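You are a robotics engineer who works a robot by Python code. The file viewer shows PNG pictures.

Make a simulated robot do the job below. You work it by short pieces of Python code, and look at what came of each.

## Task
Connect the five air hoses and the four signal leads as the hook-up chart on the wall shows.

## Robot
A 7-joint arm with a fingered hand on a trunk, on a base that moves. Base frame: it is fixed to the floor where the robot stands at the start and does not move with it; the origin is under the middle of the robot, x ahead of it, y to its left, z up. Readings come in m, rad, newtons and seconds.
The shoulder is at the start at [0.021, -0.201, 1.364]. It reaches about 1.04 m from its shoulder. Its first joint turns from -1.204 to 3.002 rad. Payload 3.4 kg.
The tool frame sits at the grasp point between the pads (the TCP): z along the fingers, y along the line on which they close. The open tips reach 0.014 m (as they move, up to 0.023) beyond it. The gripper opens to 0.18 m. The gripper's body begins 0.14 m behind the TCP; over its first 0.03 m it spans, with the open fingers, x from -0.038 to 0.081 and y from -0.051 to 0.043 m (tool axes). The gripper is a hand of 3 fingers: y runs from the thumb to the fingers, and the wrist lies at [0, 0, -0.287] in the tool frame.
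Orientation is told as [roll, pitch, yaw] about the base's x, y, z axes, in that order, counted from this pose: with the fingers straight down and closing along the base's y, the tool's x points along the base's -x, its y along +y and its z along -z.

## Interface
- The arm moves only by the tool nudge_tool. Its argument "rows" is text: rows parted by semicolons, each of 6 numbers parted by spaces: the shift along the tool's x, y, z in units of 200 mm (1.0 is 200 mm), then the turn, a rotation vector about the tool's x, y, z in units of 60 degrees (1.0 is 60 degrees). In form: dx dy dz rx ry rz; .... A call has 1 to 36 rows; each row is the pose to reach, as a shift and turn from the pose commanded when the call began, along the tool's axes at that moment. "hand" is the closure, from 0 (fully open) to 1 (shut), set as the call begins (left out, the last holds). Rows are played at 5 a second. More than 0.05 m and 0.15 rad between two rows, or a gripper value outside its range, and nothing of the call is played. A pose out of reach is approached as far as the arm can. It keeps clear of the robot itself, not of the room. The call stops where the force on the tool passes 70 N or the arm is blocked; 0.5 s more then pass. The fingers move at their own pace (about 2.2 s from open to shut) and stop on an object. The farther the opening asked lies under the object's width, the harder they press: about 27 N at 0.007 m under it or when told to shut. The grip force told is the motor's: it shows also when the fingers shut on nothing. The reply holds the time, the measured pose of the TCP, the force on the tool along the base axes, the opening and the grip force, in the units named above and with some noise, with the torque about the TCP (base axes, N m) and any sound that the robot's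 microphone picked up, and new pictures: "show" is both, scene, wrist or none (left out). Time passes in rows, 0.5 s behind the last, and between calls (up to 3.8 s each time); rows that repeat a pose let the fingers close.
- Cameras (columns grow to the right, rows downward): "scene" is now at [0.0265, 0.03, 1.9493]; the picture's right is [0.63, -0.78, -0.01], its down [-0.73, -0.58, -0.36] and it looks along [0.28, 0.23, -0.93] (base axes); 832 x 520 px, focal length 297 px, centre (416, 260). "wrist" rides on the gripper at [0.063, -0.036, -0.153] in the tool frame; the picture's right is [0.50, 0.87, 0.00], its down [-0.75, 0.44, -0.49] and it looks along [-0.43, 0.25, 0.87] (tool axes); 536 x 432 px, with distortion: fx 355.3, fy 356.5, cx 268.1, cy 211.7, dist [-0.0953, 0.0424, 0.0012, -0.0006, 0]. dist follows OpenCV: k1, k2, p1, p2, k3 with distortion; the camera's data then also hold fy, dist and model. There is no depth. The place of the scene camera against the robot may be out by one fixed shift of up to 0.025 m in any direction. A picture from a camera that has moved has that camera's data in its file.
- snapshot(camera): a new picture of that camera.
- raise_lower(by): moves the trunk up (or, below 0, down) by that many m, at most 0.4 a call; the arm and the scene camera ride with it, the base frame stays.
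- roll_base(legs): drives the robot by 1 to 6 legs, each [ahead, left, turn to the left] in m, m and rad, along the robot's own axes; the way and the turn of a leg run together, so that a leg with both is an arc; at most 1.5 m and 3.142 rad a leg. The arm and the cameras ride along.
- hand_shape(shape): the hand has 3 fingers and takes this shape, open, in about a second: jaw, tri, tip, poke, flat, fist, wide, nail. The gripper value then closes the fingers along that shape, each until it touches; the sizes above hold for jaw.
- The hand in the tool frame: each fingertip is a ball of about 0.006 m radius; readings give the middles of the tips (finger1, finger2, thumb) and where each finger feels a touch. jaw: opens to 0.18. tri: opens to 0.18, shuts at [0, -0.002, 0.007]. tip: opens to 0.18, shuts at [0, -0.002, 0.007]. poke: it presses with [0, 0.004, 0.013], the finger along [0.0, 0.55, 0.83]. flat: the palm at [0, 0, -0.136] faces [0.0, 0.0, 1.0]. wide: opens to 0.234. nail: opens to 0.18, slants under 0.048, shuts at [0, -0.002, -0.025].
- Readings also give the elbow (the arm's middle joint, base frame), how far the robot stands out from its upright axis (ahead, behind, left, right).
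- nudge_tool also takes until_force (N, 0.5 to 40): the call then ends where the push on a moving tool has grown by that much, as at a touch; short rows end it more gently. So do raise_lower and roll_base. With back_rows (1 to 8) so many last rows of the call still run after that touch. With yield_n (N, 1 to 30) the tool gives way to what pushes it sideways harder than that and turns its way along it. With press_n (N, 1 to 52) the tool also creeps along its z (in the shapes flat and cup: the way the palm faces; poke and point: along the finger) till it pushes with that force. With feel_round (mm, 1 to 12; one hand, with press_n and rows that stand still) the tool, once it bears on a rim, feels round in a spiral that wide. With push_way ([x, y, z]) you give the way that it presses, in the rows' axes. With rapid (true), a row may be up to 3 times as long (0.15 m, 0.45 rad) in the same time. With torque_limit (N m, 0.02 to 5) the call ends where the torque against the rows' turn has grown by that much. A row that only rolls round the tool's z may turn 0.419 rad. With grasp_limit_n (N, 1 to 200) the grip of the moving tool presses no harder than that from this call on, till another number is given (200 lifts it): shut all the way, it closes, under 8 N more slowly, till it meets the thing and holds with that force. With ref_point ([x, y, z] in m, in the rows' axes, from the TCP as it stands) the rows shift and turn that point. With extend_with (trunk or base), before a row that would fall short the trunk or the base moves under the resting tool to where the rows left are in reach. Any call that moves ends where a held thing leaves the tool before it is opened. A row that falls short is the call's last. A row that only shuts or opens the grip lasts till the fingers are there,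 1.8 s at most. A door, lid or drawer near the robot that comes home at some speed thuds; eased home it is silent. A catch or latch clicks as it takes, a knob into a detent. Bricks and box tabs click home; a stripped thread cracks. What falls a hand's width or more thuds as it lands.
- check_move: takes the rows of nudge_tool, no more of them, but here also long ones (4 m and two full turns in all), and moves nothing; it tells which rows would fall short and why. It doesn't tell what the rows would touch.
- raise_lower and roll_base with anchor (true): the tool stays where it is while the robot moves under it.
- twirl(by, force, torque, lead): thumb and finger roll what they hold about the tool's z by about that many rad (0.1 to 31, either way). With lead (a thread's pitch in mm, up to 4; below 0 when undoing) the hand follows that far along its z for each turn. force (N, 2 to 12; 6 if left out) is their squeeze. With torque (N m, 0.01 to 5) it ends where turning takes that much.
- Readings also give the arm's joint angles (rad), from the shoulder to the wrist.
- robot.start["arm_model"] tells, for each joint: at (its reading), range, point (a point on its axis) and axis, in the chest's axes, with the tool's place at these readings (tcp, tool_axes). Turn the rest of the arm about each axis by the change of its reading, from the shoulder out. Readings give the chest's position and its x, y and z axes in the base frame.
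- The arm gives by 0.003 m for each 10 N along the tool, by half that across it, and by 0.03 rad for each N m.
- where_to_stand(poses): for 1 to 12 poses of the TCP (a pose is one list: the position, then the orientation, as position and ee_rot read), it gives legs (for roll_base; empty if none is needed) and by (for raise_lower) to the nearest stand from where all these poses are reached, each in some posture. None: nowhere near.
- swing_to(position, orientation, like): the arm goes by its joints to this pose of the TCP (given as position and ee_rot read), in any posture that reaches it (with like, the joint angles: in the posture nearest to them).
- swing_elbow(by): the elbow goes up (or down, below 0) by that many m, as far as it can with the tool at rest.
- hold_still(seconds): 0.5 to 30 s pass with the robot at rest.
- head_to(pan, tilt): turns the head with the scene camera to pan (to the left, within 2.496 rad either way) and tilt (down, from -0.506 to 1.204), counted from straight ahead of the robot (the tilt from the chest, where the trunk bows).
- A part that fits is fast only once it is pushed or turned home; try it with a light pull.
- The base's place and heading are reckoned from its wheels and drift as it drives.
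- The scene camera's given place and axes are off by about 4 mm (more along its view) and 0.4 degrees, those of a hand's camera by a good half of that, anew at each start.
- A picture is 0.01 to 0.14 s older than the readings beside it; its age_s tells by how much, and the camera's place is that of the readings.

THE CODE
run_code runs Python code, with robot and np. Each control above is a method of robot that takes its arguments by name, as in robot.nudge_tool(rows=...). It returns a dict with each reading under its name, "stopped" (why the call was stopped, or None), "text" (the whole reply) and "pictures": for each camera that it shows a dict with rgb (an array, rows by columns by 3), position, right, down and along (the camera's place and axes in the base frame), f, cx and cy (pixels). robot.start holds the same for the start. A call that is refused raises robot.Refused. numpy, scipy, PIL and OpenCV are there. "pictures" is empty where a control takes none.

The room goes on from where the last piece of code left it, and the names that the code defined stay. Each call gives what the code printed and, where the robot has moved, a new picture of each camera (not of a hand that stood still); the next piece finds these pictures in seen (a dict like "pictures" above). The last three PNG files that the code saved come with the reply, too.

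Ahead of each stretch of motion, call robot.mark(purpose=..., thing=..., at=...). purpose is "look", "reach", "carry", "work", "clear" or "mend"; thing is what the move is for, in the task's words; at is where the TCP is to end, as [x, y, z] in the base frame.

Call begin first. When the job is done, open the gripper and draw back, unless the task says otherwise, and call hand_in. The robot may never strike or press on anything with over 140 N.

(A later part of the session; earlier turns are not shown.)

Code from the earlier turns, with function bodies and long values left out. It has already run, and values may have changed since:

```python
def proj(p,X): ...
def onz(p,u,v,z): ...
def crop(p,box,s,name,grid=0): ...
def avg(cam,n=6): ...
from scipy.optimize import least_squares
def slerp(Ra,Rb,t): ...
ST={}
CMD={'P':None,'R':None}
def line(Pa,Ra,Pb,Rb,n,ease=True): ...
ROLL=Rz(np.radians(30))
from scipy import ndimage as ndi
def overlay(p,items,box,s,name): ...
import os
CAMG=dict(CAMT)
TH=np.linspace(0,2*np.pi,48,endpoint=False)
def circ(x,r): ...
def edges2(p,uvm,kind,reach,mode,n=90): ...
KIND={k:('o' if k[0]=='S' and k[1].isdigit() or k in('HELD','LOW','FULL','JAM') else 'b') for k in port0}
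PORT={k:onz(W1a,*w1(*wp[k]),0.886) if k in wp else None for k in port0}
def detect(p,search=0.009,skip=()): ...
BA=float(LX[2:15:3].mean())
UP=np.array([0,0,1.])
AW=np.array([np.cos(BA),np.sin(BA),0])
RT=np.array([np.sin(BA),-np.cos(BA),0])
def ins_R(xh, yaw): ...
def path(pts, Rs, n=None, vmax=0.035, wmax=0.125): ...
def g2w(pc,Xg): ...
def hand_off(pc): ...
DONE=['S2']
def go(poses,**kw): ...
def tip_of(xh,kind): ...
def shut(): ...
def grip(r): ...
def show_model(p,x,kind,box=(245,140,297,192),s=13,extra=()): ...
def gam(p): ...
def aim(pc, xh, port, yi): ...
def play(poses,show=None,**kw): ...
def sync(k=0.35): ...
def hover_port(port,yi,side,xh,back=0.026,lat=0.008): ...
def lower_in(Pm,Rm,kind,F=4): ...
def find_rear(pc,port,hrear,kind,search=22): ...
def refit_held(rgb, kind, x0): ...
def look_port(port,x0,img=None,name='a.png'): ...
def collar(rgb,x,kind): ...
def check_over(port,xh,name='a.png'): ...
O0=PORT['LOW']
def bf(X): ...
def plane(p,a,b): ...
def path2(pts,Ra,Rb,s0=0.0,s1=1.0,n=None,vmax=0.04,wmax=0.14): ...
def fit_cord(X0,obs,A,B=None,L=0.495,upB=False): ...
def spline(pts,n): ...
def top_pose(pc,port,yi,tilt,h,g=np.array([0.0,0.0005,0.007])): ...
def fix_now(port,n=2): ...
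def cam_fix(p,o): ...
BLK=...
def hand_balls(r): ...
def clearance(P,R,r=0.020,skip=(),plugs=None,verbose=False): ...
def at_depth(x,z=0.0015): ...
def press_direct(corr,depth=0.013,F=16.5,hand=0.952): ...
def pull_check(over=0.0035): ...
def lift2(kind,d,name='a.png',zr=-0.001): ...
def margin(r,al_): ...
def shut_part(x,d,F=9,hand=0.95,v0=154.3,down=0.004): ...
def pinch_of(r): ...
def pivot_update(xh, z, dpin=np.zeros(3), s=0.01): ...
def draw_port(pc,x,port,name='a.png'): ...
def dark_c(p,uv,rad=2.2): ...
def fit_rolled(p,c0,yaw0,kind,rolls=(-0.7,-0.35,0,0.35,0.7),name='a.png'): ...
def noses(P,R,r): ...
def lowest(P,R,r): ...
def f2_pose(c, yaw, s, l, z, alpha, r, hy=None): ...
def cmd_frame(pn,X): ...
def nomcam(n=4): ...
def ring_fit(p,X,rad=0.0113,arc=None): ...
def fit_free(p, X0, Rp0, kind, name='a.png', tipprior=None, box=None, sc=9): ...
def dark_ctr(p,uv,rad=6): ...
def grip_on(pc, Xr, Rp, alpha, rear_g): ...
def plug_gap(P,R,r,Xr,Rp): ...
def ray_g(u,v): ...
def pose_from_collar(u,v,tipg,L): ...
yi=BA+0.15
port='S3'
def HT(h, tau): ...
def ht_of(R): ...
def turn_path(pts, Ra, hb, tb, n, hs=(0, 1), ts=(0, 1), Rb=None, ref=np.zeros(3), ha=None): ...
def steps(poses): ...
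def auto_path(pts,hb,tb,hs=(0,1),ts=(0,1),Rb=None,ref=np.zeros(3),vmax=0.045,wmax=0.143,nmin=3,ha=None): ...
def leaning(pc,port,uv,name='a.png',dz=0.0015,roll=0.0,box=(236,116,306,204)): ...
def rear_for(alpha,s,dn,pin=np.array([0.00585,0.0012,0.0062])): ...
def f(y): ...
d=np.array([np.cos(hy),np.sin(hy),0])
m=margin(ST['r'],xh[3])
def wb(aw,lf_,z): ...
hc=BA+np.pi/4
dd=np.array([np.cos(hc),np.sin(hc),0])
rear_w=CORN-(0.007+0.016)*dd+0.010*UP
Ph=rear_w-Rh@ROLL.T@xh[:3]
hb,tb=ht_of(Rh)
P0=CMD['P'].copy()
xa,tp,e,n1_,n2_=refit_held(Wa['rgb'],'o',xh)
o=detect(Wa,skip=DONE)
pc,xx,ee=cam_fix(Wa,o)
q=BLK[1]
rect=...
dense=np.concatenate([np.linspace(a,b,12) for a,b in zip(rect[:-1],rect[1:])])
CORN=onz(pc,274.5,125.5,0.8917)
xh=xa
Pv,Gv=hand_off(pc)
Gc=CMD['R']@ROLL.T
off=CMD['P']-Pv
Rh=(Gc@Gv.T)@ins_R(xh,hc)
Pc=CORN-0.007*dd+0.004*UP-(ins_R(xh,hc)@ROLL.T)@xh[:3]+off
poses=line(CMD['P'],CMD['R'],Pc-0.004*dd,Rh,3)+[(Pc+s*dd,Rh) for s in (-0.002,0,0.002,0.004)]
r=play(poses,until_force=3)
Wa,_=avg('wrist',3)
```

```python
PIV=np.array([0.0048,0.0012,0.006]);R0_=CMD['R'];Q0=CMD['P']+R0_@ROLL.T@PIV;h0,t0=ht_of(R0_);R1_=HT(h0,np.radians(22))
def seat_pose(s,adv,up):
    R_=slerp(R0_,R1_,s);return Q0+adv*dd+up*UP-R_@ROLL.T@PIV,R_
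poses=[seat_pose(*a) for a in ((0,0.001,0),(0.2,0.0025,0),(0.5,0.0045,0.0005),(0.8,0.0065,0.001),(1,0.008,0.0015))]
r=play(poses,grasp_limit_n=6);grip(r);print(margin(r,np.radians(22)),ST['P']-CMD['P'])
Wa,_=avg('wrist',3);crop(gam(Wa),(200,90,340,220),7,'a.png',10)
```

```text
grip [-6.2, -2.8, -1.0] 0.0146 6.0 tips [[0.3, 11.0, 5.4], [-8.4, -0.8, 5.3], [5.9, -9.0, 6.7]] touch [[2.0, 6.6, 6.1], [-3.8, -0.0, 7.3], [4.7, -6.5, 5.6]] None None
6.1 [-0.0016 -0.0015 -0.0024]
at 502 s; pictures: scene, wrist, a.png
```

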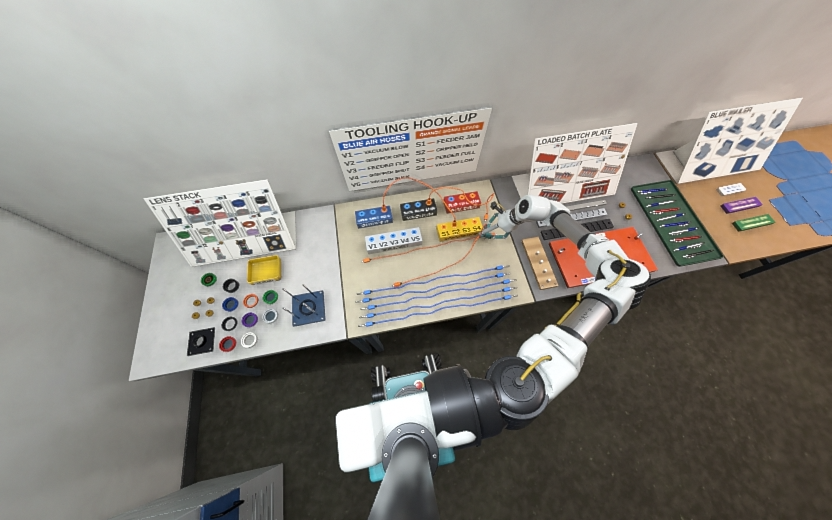

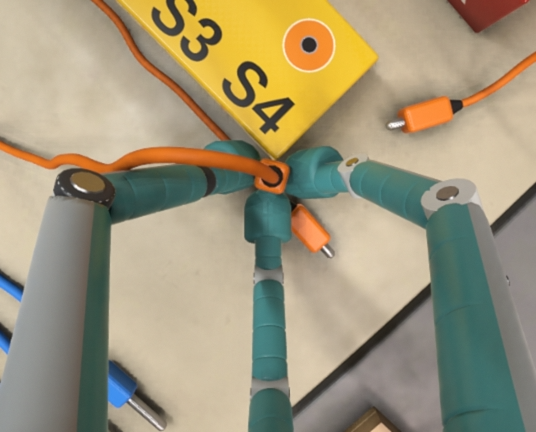

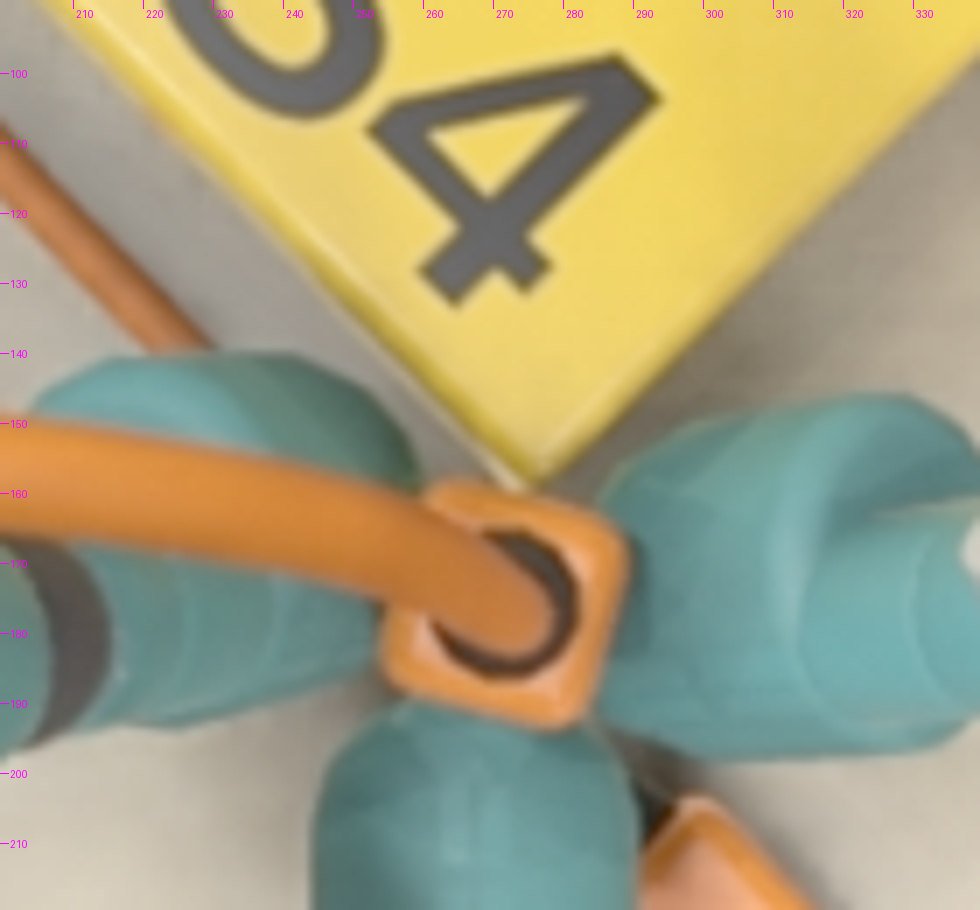

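```python
poses=[seat_pose(*a) for a in ((1,0.0105,0.0025),(1,0.013,0.0035),(1,0.0155,0.0045))]
r=play(poses);grip(r);print(margin(r,np.radians(22)),ST['P']-CMD['P'])
Wa,_=avg('wrist',3);crop(gam(Wa),(200,110,340,240),7,'a.png',10)
```

```text
grip [-8.5, -5.2, -1.6] 0.0147 6.2 tips [[-2.3, 10.1, 5.0], [-11.8, -3.0, 6.6], [5.9, -9.0, 6.7]] touch [[-1.7, 6.1, 4.9], [-9.1, -1.0, 8.1], [5.1, -6.2, 5.3]] None None
8.9 [-0.004  -0.0045 -0.0014]
at 504 s; pictures: scene, wrist, a.png
```

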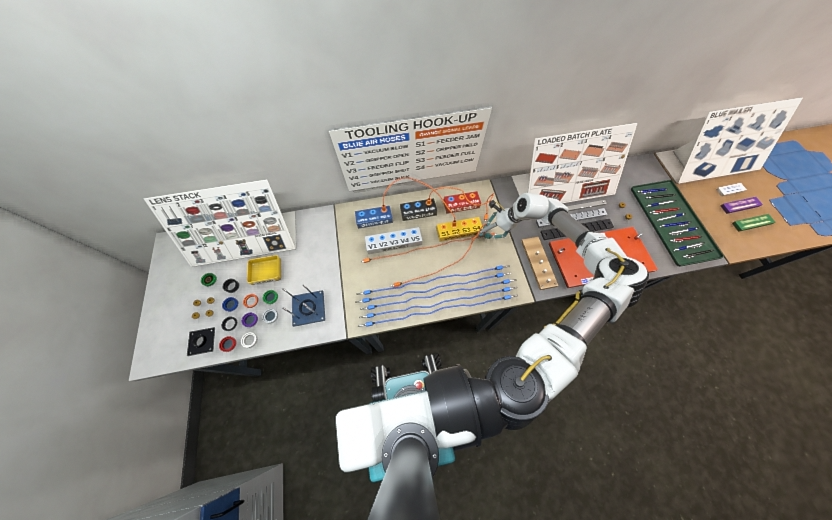

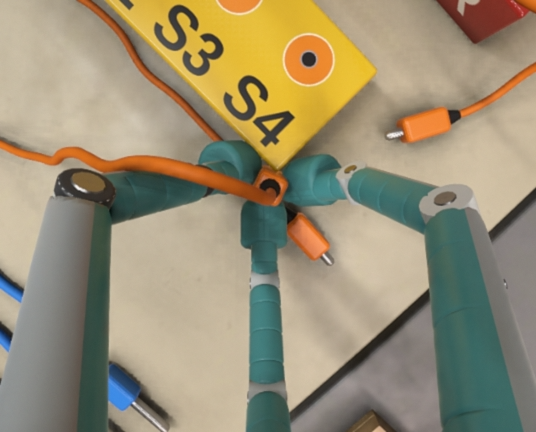

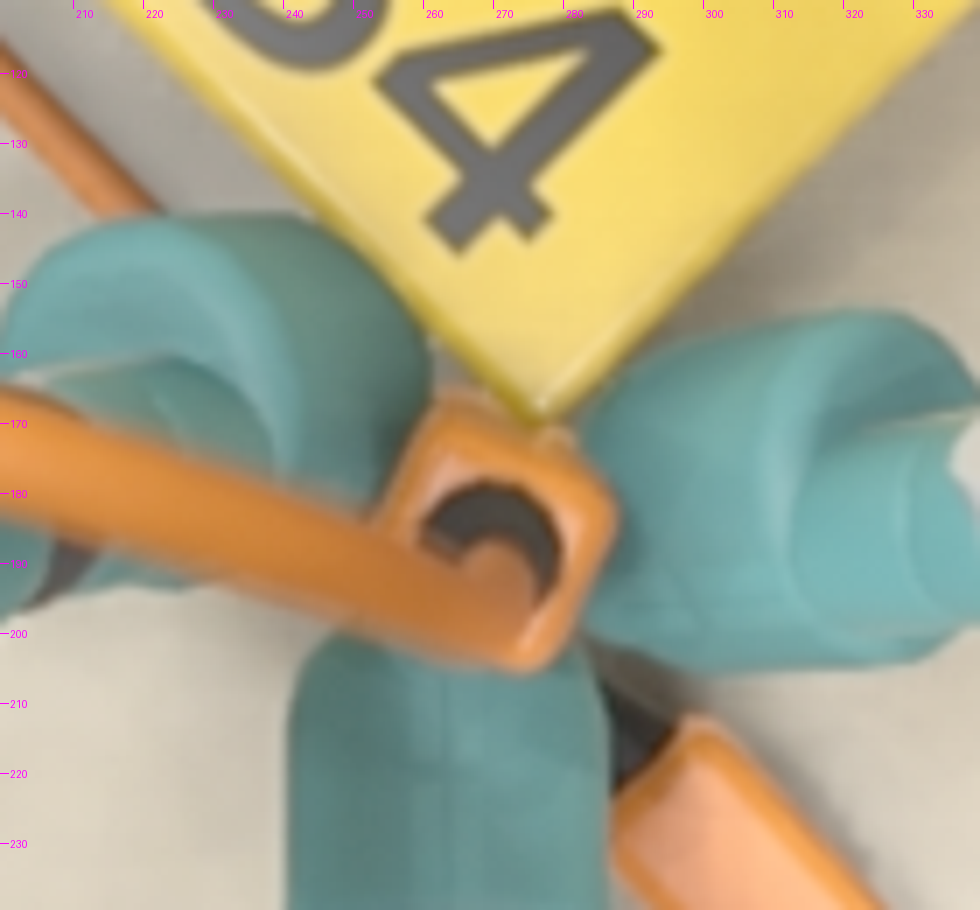

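```python
rt=np.array([dd[1],-dd[0],0])
poses=[(lambda p:(p[0]+0.0015*rt,p[1]))(seat_pose(*a)) for a in ((1,0.014,0.0045),(1,0.0125,0.0045),(1,0.012,0.0045),(1,0.012,0.0045))]
r=play(poses,grasp_limit_n=1.5);grip(r);print(margin(r,np.radians(22)),ST['P']-CMD['P'])
Wa,_=avg('wrist',3);crop(gam(Wa),(200,110,340,240),7,'a.png',10)
```

```text
grip [-5.3, -2.6, 0.3] 0.0154 1.5 tips [[2.4, 11.5, 7.3], [-13.6, -2.2, 7.2], [6.8, -11.1, 6.7]] touch [[4.1, 7.2, 7.3], [-9.5, -1.4, 8.4], [6.7, -6.0, 6.9]] None None
13.3 [-0.0018 -0.0018  0.0001]
at 505 s; pictures: scene, wrist, a.png
```

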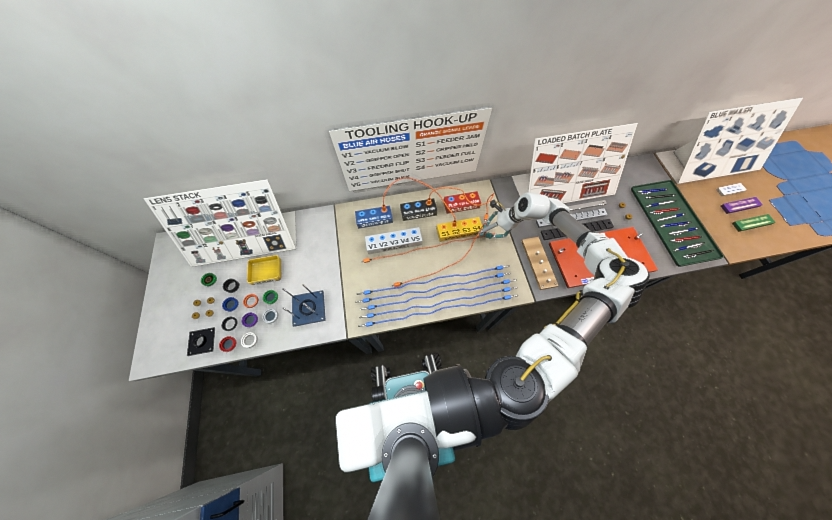

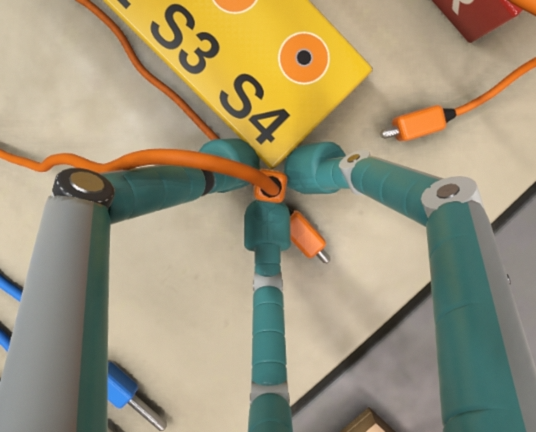

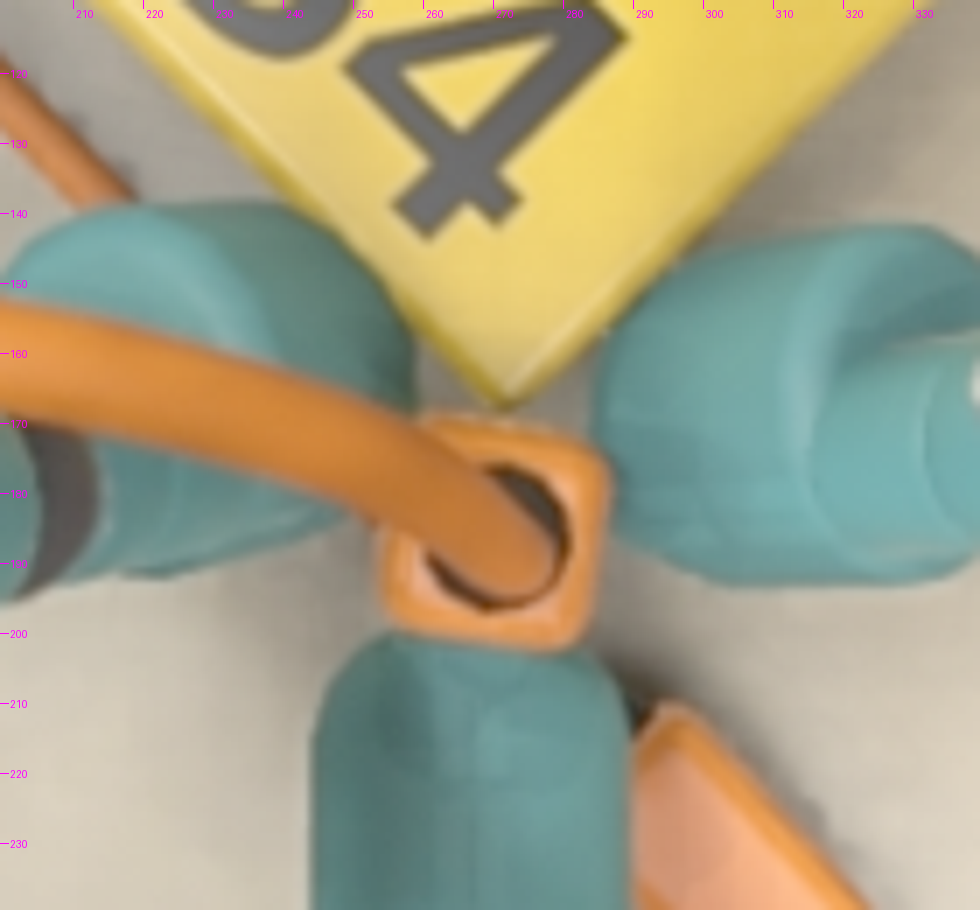

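```python
sp=lambda a:(lambda p:(p[0]+0.0015*rt,p[1]))(seat_pose(*a))
poses=[sp(a) for a in ((1,0.0115,0.0045),(1,0.0105,0.0045),(1,0.009,0.0045),(1,0.006,0.005),(1,0.002,0.008),(1,-0.001,0.014))]
r=play(poses,grasp_limit_n=11);grip(r);print(margin(r,np.radians(20)),ST['P']-CMD['P'])
Wa,_=avg('wrist',3);crop(gam(Wa),(200,110,340,240),7,'a.png',10)
```

```text
grip [-0.8, 0.1, 0.5] 0.0112 10.9 tips [[0.3, 10.5, 5.4], [-7.6, -2.0, 5.3], [5.1, -8.8, 7.0]] touch [[1.0, 7.6, 5.9], [-3.5, 0.2, 6.9], [4.1, -5.7, 6.9]] None None
5.5 [-0.0007  0.0015 -0.0015]
at 507 s; pictures: scene, wrist, a.png
```

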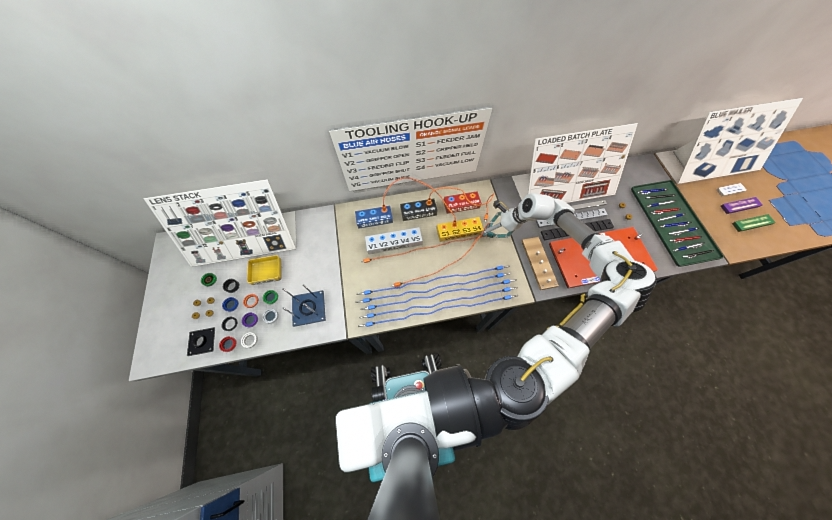

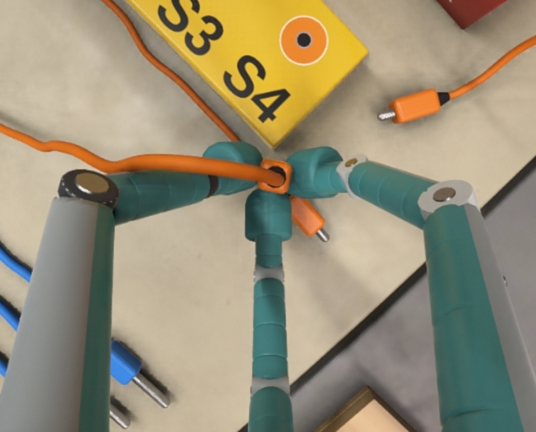

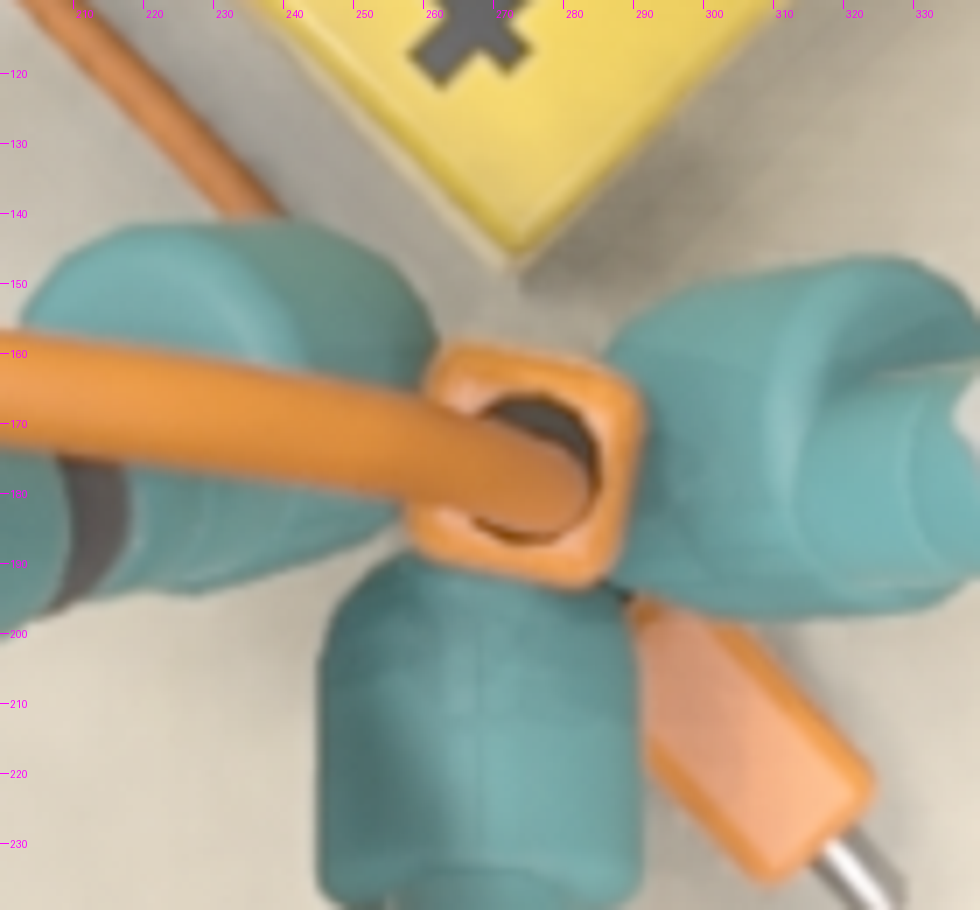

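```python
def collar_r(rgb,uv,kind):
    p=dict(CAMG);p['rgb']=rgb;y=np.r_[uv,10.6]
    for reach in (3,2,1.5):
        C=edges2(p,y[:2]+np.c_[np.cos(TH),np.sin(TH)]*y[2],kind,reach,'cone',60)
        y=least_squares(lambda y:np.linalg.norm(C-y[:2],axis=1)-y[2],y,loss='cauchy',f_scale=0.4).x
    return y,len(C)
y,n=collar_r(Wa['rgb'],(274.7,176.5),'o');print(y,n,0.00482*356/y[2])
xh=np.r_[CAMG['position']+ray_g(*y[:2])*0.1625,np.radians(21.5),np.radians(-0.5),np.radians(12),0.00482];print(xh)
port='S3'
for y_ in (BA+0.8,BA+0.55,BA+0.3,BA):
    Ph,Rh,Pin=hover_port(port,y_,1,xh);print(round(y_-BA,2),clearance(Pin,Rh,0.0105))
yi=BA+0.55;dd=np.array([np.cos(yi),np.sin(yi),0])
Ph,Rh,Pin=hover_port(port,yi,1,xh,back=0.024,lat=0.0);Ph=Ph-0.004*UP;hb,tb=ht_of(Rh)
P0=CMD['P'].copy()
poses=auto_path([P0,P0+[0.001,0.002,0.026],[0.69,-0.02,0.938],Ph],hb,tb,hs=(0.2,0.9),ts=(0.2,0.9),Rb=Rh,vmax=0.018)
print(len(poses),[(round(float(bf(P+R@ROLL.T@tip_of(xh,'o'))[0]),3),round(float(bf(P+R@ROLL.T@tip_of(xh,'o'))[1]),3),round(float((P+R@ROLL.T@tip_of(xh,'o'))[2]),3)) for P,R in poses])
robot.mark(purpose='carry',thing='orange signal lead plug to S3',at=Ph.tolist())
r=go(poses);sync();grip(r)
Wa,_=avg('wrist',4);o=detect(Wa,skip=DONE);pc,xx,ee=cam_fix(Wa,o);print(list(o),ee,collar_r(Wa['rgb'],y[:2],'o'))
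ring=PORT[port]+np.c_[circ(0,0.0034)[:,1:],np.zeros(48)];big=PORT[port]+np.c_[circ(0,0.0113)[:,1:],np.zeros(48)]
show_model(gam(pc),xh,'o',box=(230,110,316,204),s=9,extra=[('hull',proj(pc,ring),(255,255,255)),('hull',proj(pc,big),(255,0,255))]).save('a.png');os.remove('t.png')
```

```text
[274.9439 176.2722  10.2283] 16 0.16776246417972684
[ 0.0071  0.0031 -0.0043  0.3752 -0.0087  0.2094  0.0048]
0.8 (0.0022, 'f2 thimble / block')
0.55 (0.0022, 'f2 thimble / block')
0.3 (0.0022, 'f2 thimble / block')
0.0 (0.0022, 'f2 thimble / block')
9 [(-0.184, -0.206, 0.877), (-0.184, -0.206, 0.887), (-0.182, -0.202, 0.898), (-0.178, -0.191, 0.905), (-0.172, -0.175, 0.908), (-0.165, -0.161, 0.908), (-0.159, -0.15, 0.907), (-0.154, -0.141, 0.905), (-0.151, -0.136, 0.904)]
grip [0.4, 0.3, 0.8] 0.0111 11.1 tips [[0.3, 10.5, 5.4], [-7.6, -2.0, 5.3], [5.1, -8.8, 7.0]] touch [[1.9, 7.8, 5.7], [-4.9, -0.3, 7.6], [4.2, -5.4, 6.0]] None None
['S1', 'S3'] 0.09578587855202159 (array([273.9243, 176.6164,  11.4453]), 9)
at 509 s; pictures: scene, wrist, a.png
```

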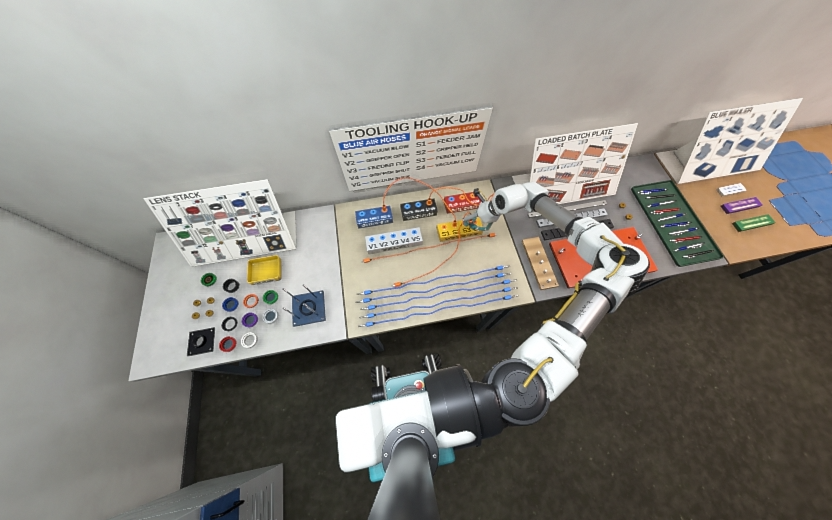

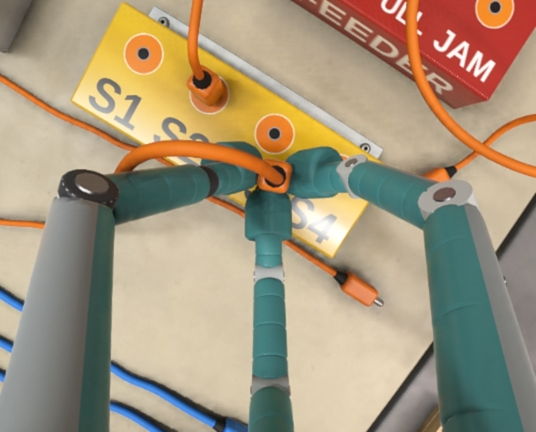

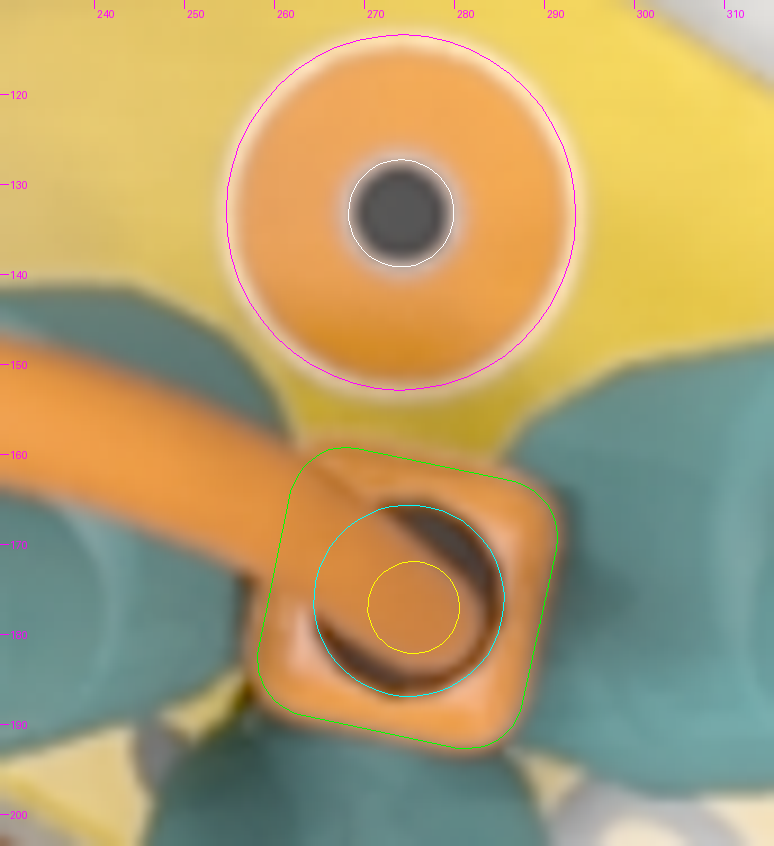

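```python
xh[:3]=CAMG['position']+ray_g(274.6,176.2)*0.1615;xh[3]=np.radians(21.0)
Pm,Rm=aim(pc,xh,port,yi)
r=go(path([CMD['P'],Pm+0.011*UP,Pm+0.004*UP],[CMD['R'],Rm],n=4));err,z,o,pc=check_over(port,xh,'b.png')
pin0=pinch_of(r)
robot.mark(purpose='work',thing='put the orange plug into S3',at=(Pm-0.008*UP).tolist())
r,dep=lower_in(Pm-np.r_[err[:2],0]*0.8,Rm,'o',3)
pc,o=fix_now(port,3);z=collar(pc['rgb'],xh,'o');print(z,list(o));xa=pivot_update(xh,z,0.6*(pinch_of(r)-pin0));draw_port(pc,xa,port);print('rear',g2w(pc,xa[:3])-PORT[port],'margin',margin(r,xa[3]))
```

```text
over hole: err [-0.0016 -0.0005  0.004 ] collar shift px [0.05 0.05] ports ['S1', 'JAM'] 0.03
depth 0.0082 lat [-0.0005 -0.0003]
grip [-0.5, -0.7, -1.2] 0.0112 10.8 tips [[0.3, 10.5, 5.4], [-6.4, -1.4, 4.9], [5.1, -8.8, 7.0]] touch [[1.5, 7.9, 7.0], [-4.0, 1.1, 8.9], [4.0, -6.1, 6.0]] stopped in row 8: the force on the tool changed by as much as was asked; the commanded pose now lies on the row's line, as far along as the tool got None
[-0.5321 -3.8745] ['S1', 'JAM']
[ 0.0092  0.0027 -0.0046] [31.   0.9 12. ] tip [-0.0032 -0.004  -0.008 ]
rear [0.0011 0.0005 0.0274] margin 4.5
at 512 s; pictures: scene, wrist, b.png, a.png
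```

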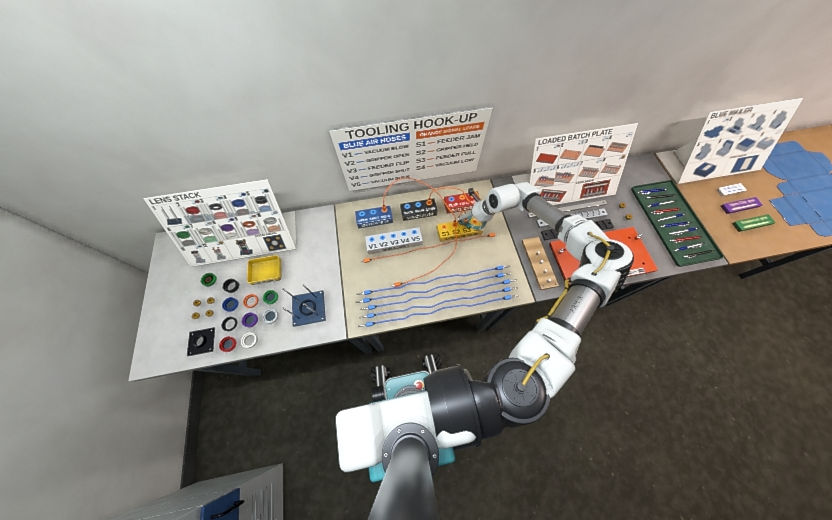

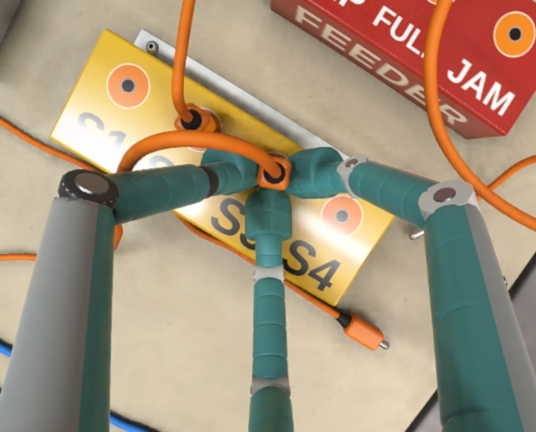

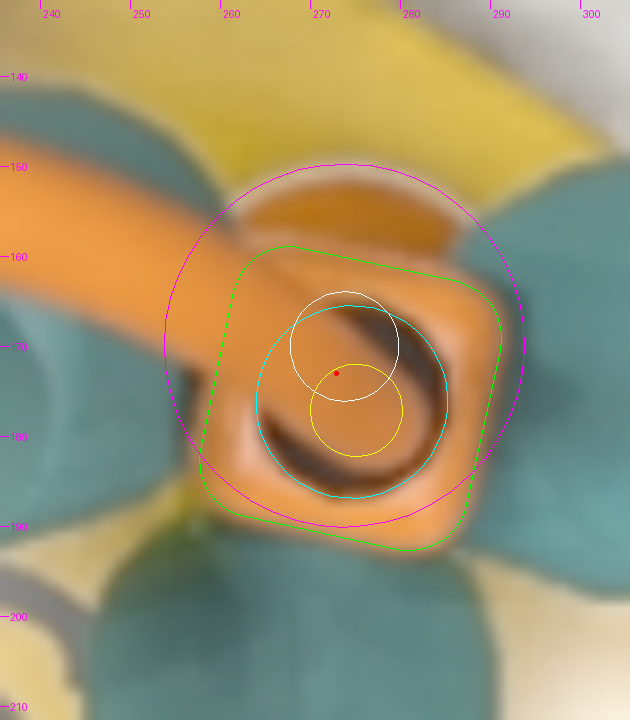

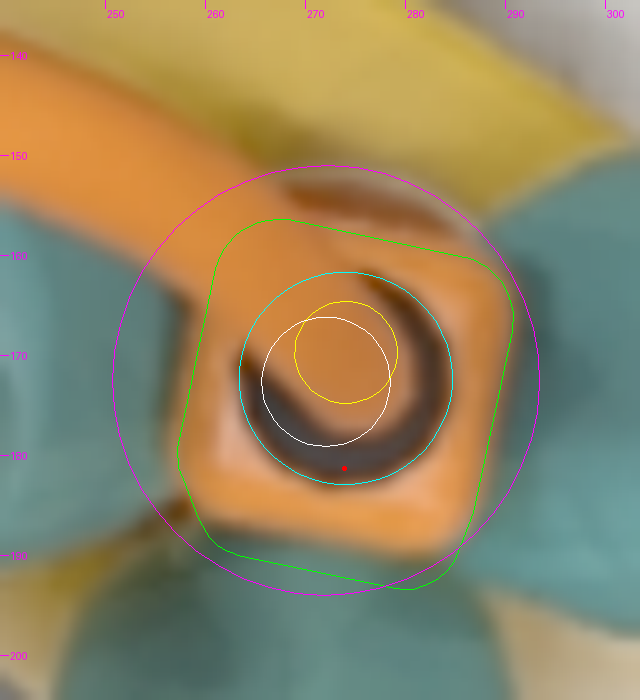

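```python
pc,o=fix_now(port,12)
def collar_scale(p,X,ax,kind,angs=None):
    # radius at which the dark collar meets the coloured rear face, as a share of the model's
    e1=np.cross(ax,[1,0.3,0.2]);e1/=np.linalg.norm(e1);e2=np.cross(ax,e1);a=p['rgb'].astype(float)[...,0 if kind=='o' else 2]
    th=np.linspace(0,2*np.pi,72,endpoint=False);ks=np.linspace(0.7,1.3,61);pts=[]
    for t in th:
        uv=proj(p,X+np.outer(ks*0.00482,np.cos(t)*e1+np.sin(t)*e2));v=ndi.map_coordinates(a,[uv[:,1],uv[:,0]],order=3)
        lo,hi=v[:25].min(),v[-12:].mean()
        if lo<62 and hi-lo>70:
            i=np.where(v>(lo+hi)/2)[0];i=i[i>np.argmin(v[:25])][0];pts.append((t,ks[i]))
    pts=np.array(pts);A=np.c_[np.ones(len(pts)),np.cos(pts[:,0]),np.sin(pts[:,0])];w=np.linalg.lstsq(A,pts[:,1],rcond=None)[0]
    return w[0].round(3),X+0.00482*(w[1]*e1+w[2]*e2),len(pts),(A@w-pts[:,1]).std().round(3)
Xs=g2w(pc,xa[:3]);l2,c2_,_=find_rear(pc,'S2',0.026,'o',12)
for nm,X in (('held',Xs),('S2',PORT['S2']+0.026*UP+l2)):
    for _ in range(3): k,X,n,e=collar_scale(pc,X,UP,'o')
    print(nm,k,n,e,(X-pc['position'])@pc['along'],X-PORT[port if nm=='held' else 'S2'])
crop(gam(pc),(165,95,310,205),8,'a.png',10)
```

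```text
held 1.016 50 0.012 0.16045843805495436 [0.001  0.0004 0.0274]
S2 0.983 55 0.02 0.15806923264461697 [0.0018 0.0009 0.026 ]
at 512 s; pictures: a.png
```

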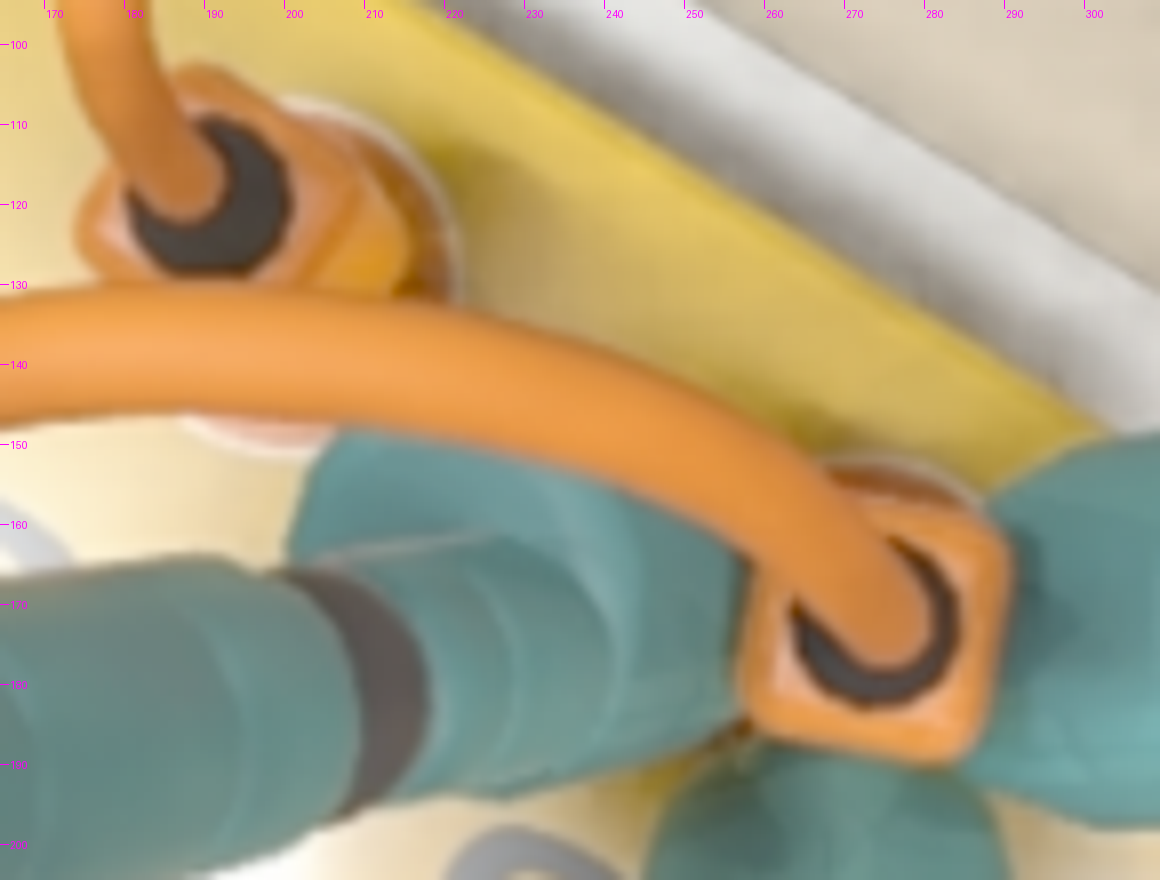

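```python
robot.mark(purpose='work',thing='press the orange plug home in S3',at=list(ST['P']-0.006*UP))
r,Pp=press_direct(np.array([-0.0006,-0.0003,0]),depth=0.0115,F=14,hand=0.968)
print(r['text'].split('\n')[-2:])
pc,o=fix_now(port,6);z=collar(pc['rgb'],xa,'o');xb=pivot_update(xa,z,s=0.016);X=g2w(pc,xb[:3])
for _ in range(3): k,X,n,e=collar_scale(pc,X,UP,'o')
print(z,list(o),k,n,X-PORT[port],'rear height',(X-PORT[port])[2]+(k/0.983-1)*0.16)
crop(gam(pc),(165,95,330,215),7,'a.png',10)
```

```text
grip [-4.6, -3.1, 10.2] 0.011 13.7 tips [[0.5, 11.5, 6.1], [-5.0, -1.5, 3.8], [4.5, -9.3, 6.1]] touch [[1.0, 8.4, 7.5], [-2.9, 1.9, 7.8], [3.9, -6.1, 5.8]] None None
sunk [-1.5 -0.8 -4.8]
['chest axes: [[0.992, 0.126, -0.004], [-0.126, 0.992, 0.0055], [0.0047, -0.005, 1.0]]', 'head pan, tilt: [-0.199, 1.15]']
[ 1.6451 -0.0777] ['S1', 'JAM'] 1.038 51 [-0.     -0.0009  0.0224] rear height 0.03139862060717498
at 514 s; pictures: scene, wrist, a.png
```

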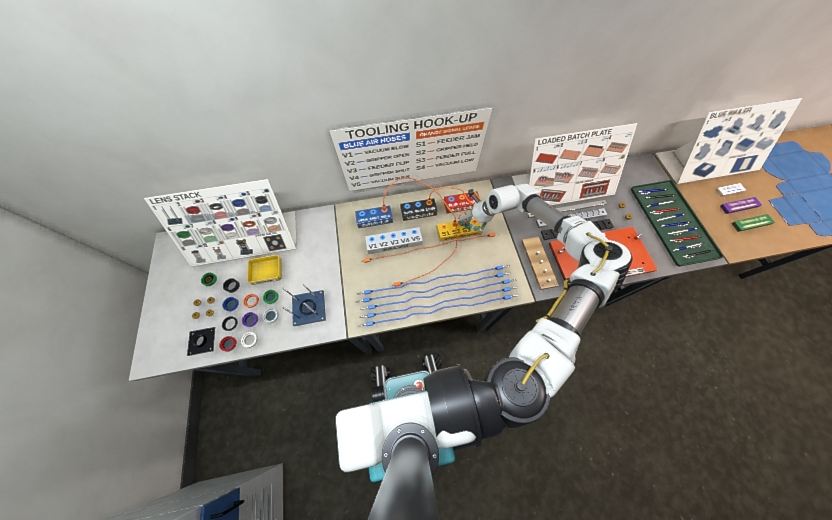

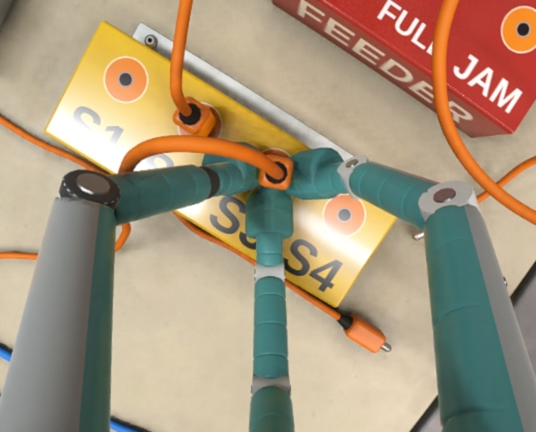

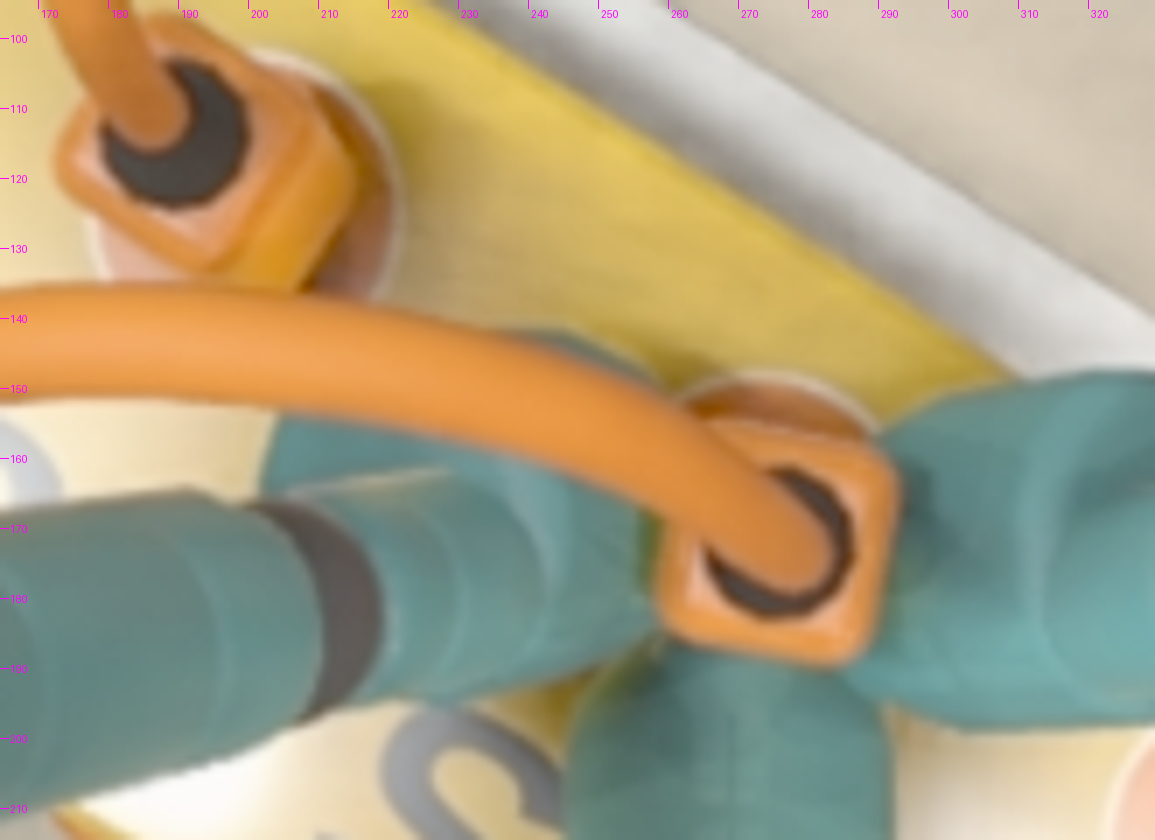

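```python
R_=CMD['R'];Pz=np.r_[CMD['P'][:2],ST['P'][2]]
r=play([(Pz-0.002*UP,R_),(Pz-0.0003*UP-0.0008*dd,R_),(Pz-0.0003*UP-0.002*dd,R_)]);grip(r)
def depth_look(port,x,name='a.png',n=5,ref=0.983):
    pc,o=fix_now(port,n);z=collar(pc['rgb'],x,KIND[port]);xb=pivot_update(x,z,s=0.018);X=g2w(pc,xb[:3])
    for _ in range(3): k,X,m,e=collar_scale(pc,X,UP,KIND[port])
    Xt=pc['position']+(X-pc['position'])*ref/k
    print('shift',z.round(1),list(o),'scale',k,m,'rear',Xt-PORT[port],'TCP',hand_off(pc)[0]-PORT[port]);crop(gam(pc),(215,120,330,215),8,name,10);return pc,xb,Xt
pc,xb,Xt=depth_look(port,xb,'b.png')
P1=CMD['P'].copy()
r=play([(P1-h*UP,R_) for h in (0.002,0.004,0.006,0.008)],until_force=4);grip(r);print(ST['P']-P1)
if r['stopped']: CMD['P'],CMD['R']=np.r_[P1[:2],ST['P'][2]],R_
pc,xb,Xt=depth_look(port,xb)
```

```text
grip [2.2, -0.4, 0.0] 0.0089 8.9 tips [[0.5, 11.5, 6.1], [-4.8, 0.5, 4.9], [5.7, -9.2, 7.0]] touch [[-0.0, 8.6, 7.1], [-1.5, 0.4, 6.3], [4.2, -5.5, 6.7]] None None
shift [-0.3 -0.3] ['S1', 'JAM'] scale 1.032 49 rear [-0.001  -0.0005  0.031 ] TCP [-0.0086 -0.0027  0.0158]
grip [-1.1, -0.9, 2.6] 0.0094 13.1 tips [[0.5, 11.5, 6.1], [-4.8, 0.5, 4.9], [4.5, -8.4, 6.9]] touch [[0.6, 8.6, 7.0], [-2.3, 1.3, 8.3], [4.3, -6.3, 6.5]] stopped in row 3: the force on the tool changed by as much as was asked; the commanded pose now lies on the row's line, as far along as the tool got None
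[-0.0007 -0.0004  0.0015]
shift [ 0.4 -0. ] ['S1', 'JAM'] scale 1.036 38 rear [-0.0009 -0.0008  0.0309] TCP [-0.0086 -0.0028  0.0151]
at 516 s; pictures: scene, wrist, b.png, a.png
```

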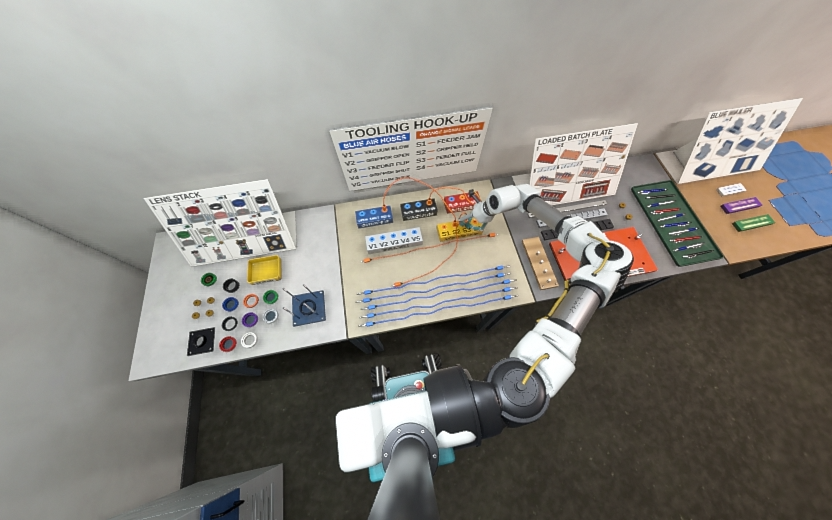

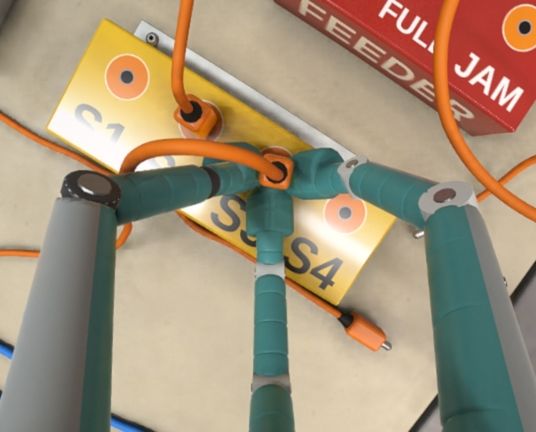

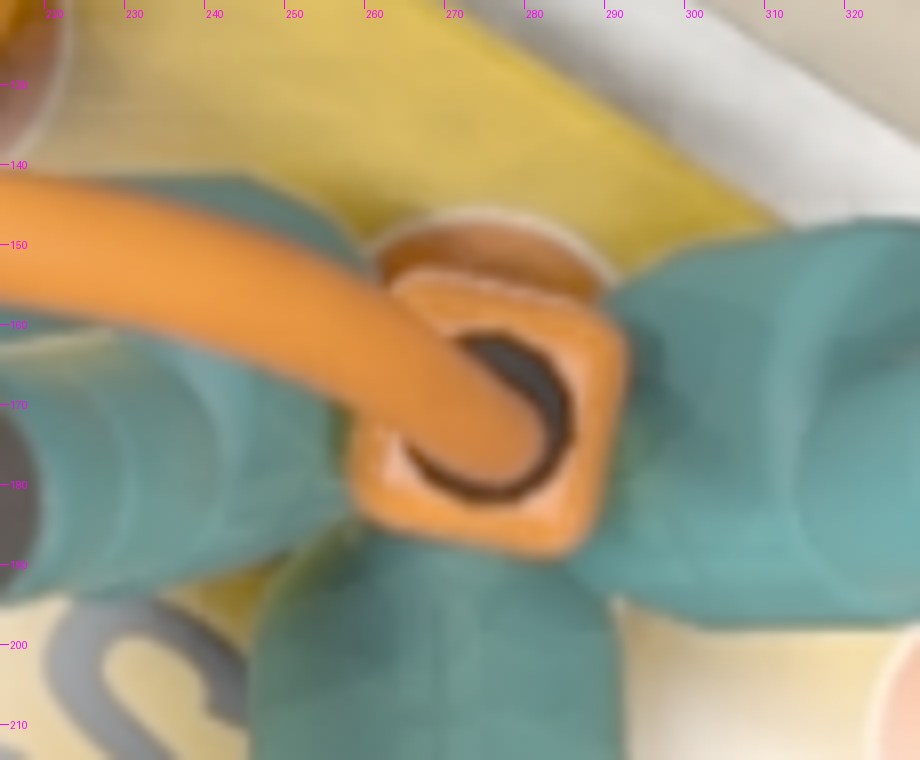

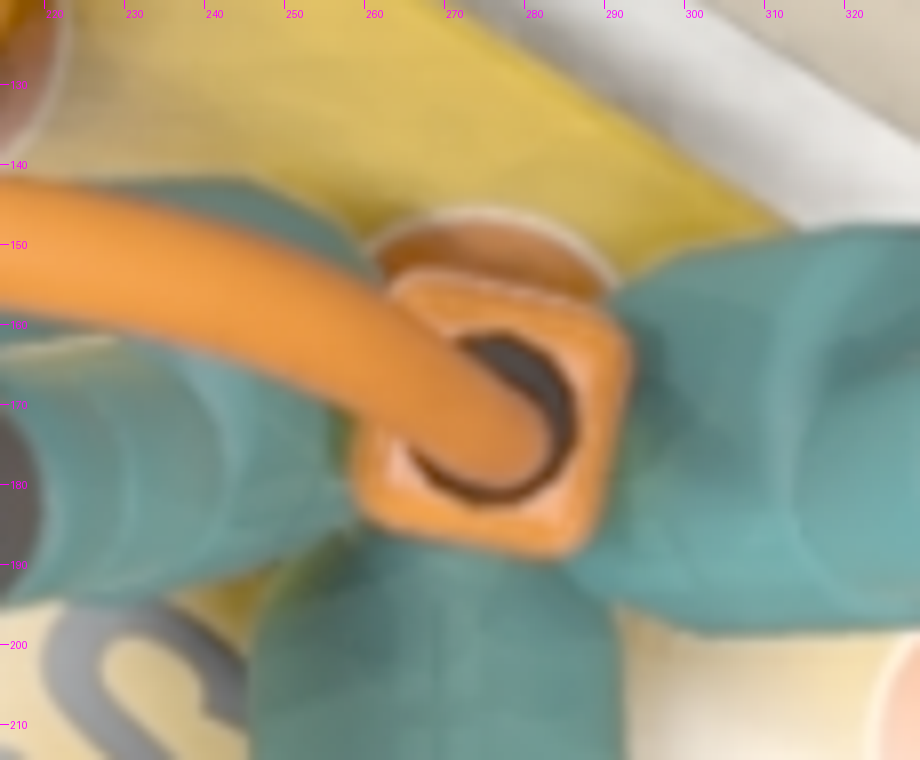

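```python
P1=CMD['P'].copy()
r=play([(P1+0.0005*dd,R_)]*3,hand=1.0,grasp_limit_n=22);grip(r)
pc,xb,Xt=depth_look(port,xb,n=3)
```

```text
grip [-2.3, 0.4, 0.1] 0.0009 10.1 tips [[-8.3, 2.0, 5.5], [-2.1, -6.2, 5.2], [3.5, -7.1, 7.3]] touch [] stopped in row 3: the held thing left the tool; the commanded pose is now the measured one None
shift [ 2.6 -3.3] ['S1'] scale 0.961 6 rear [-0.0004 -0.0013  0.0189] TCP [-0.0099 -0.0024  0.0153]
at 518 s; pictures: scene, wrist, a.png
```

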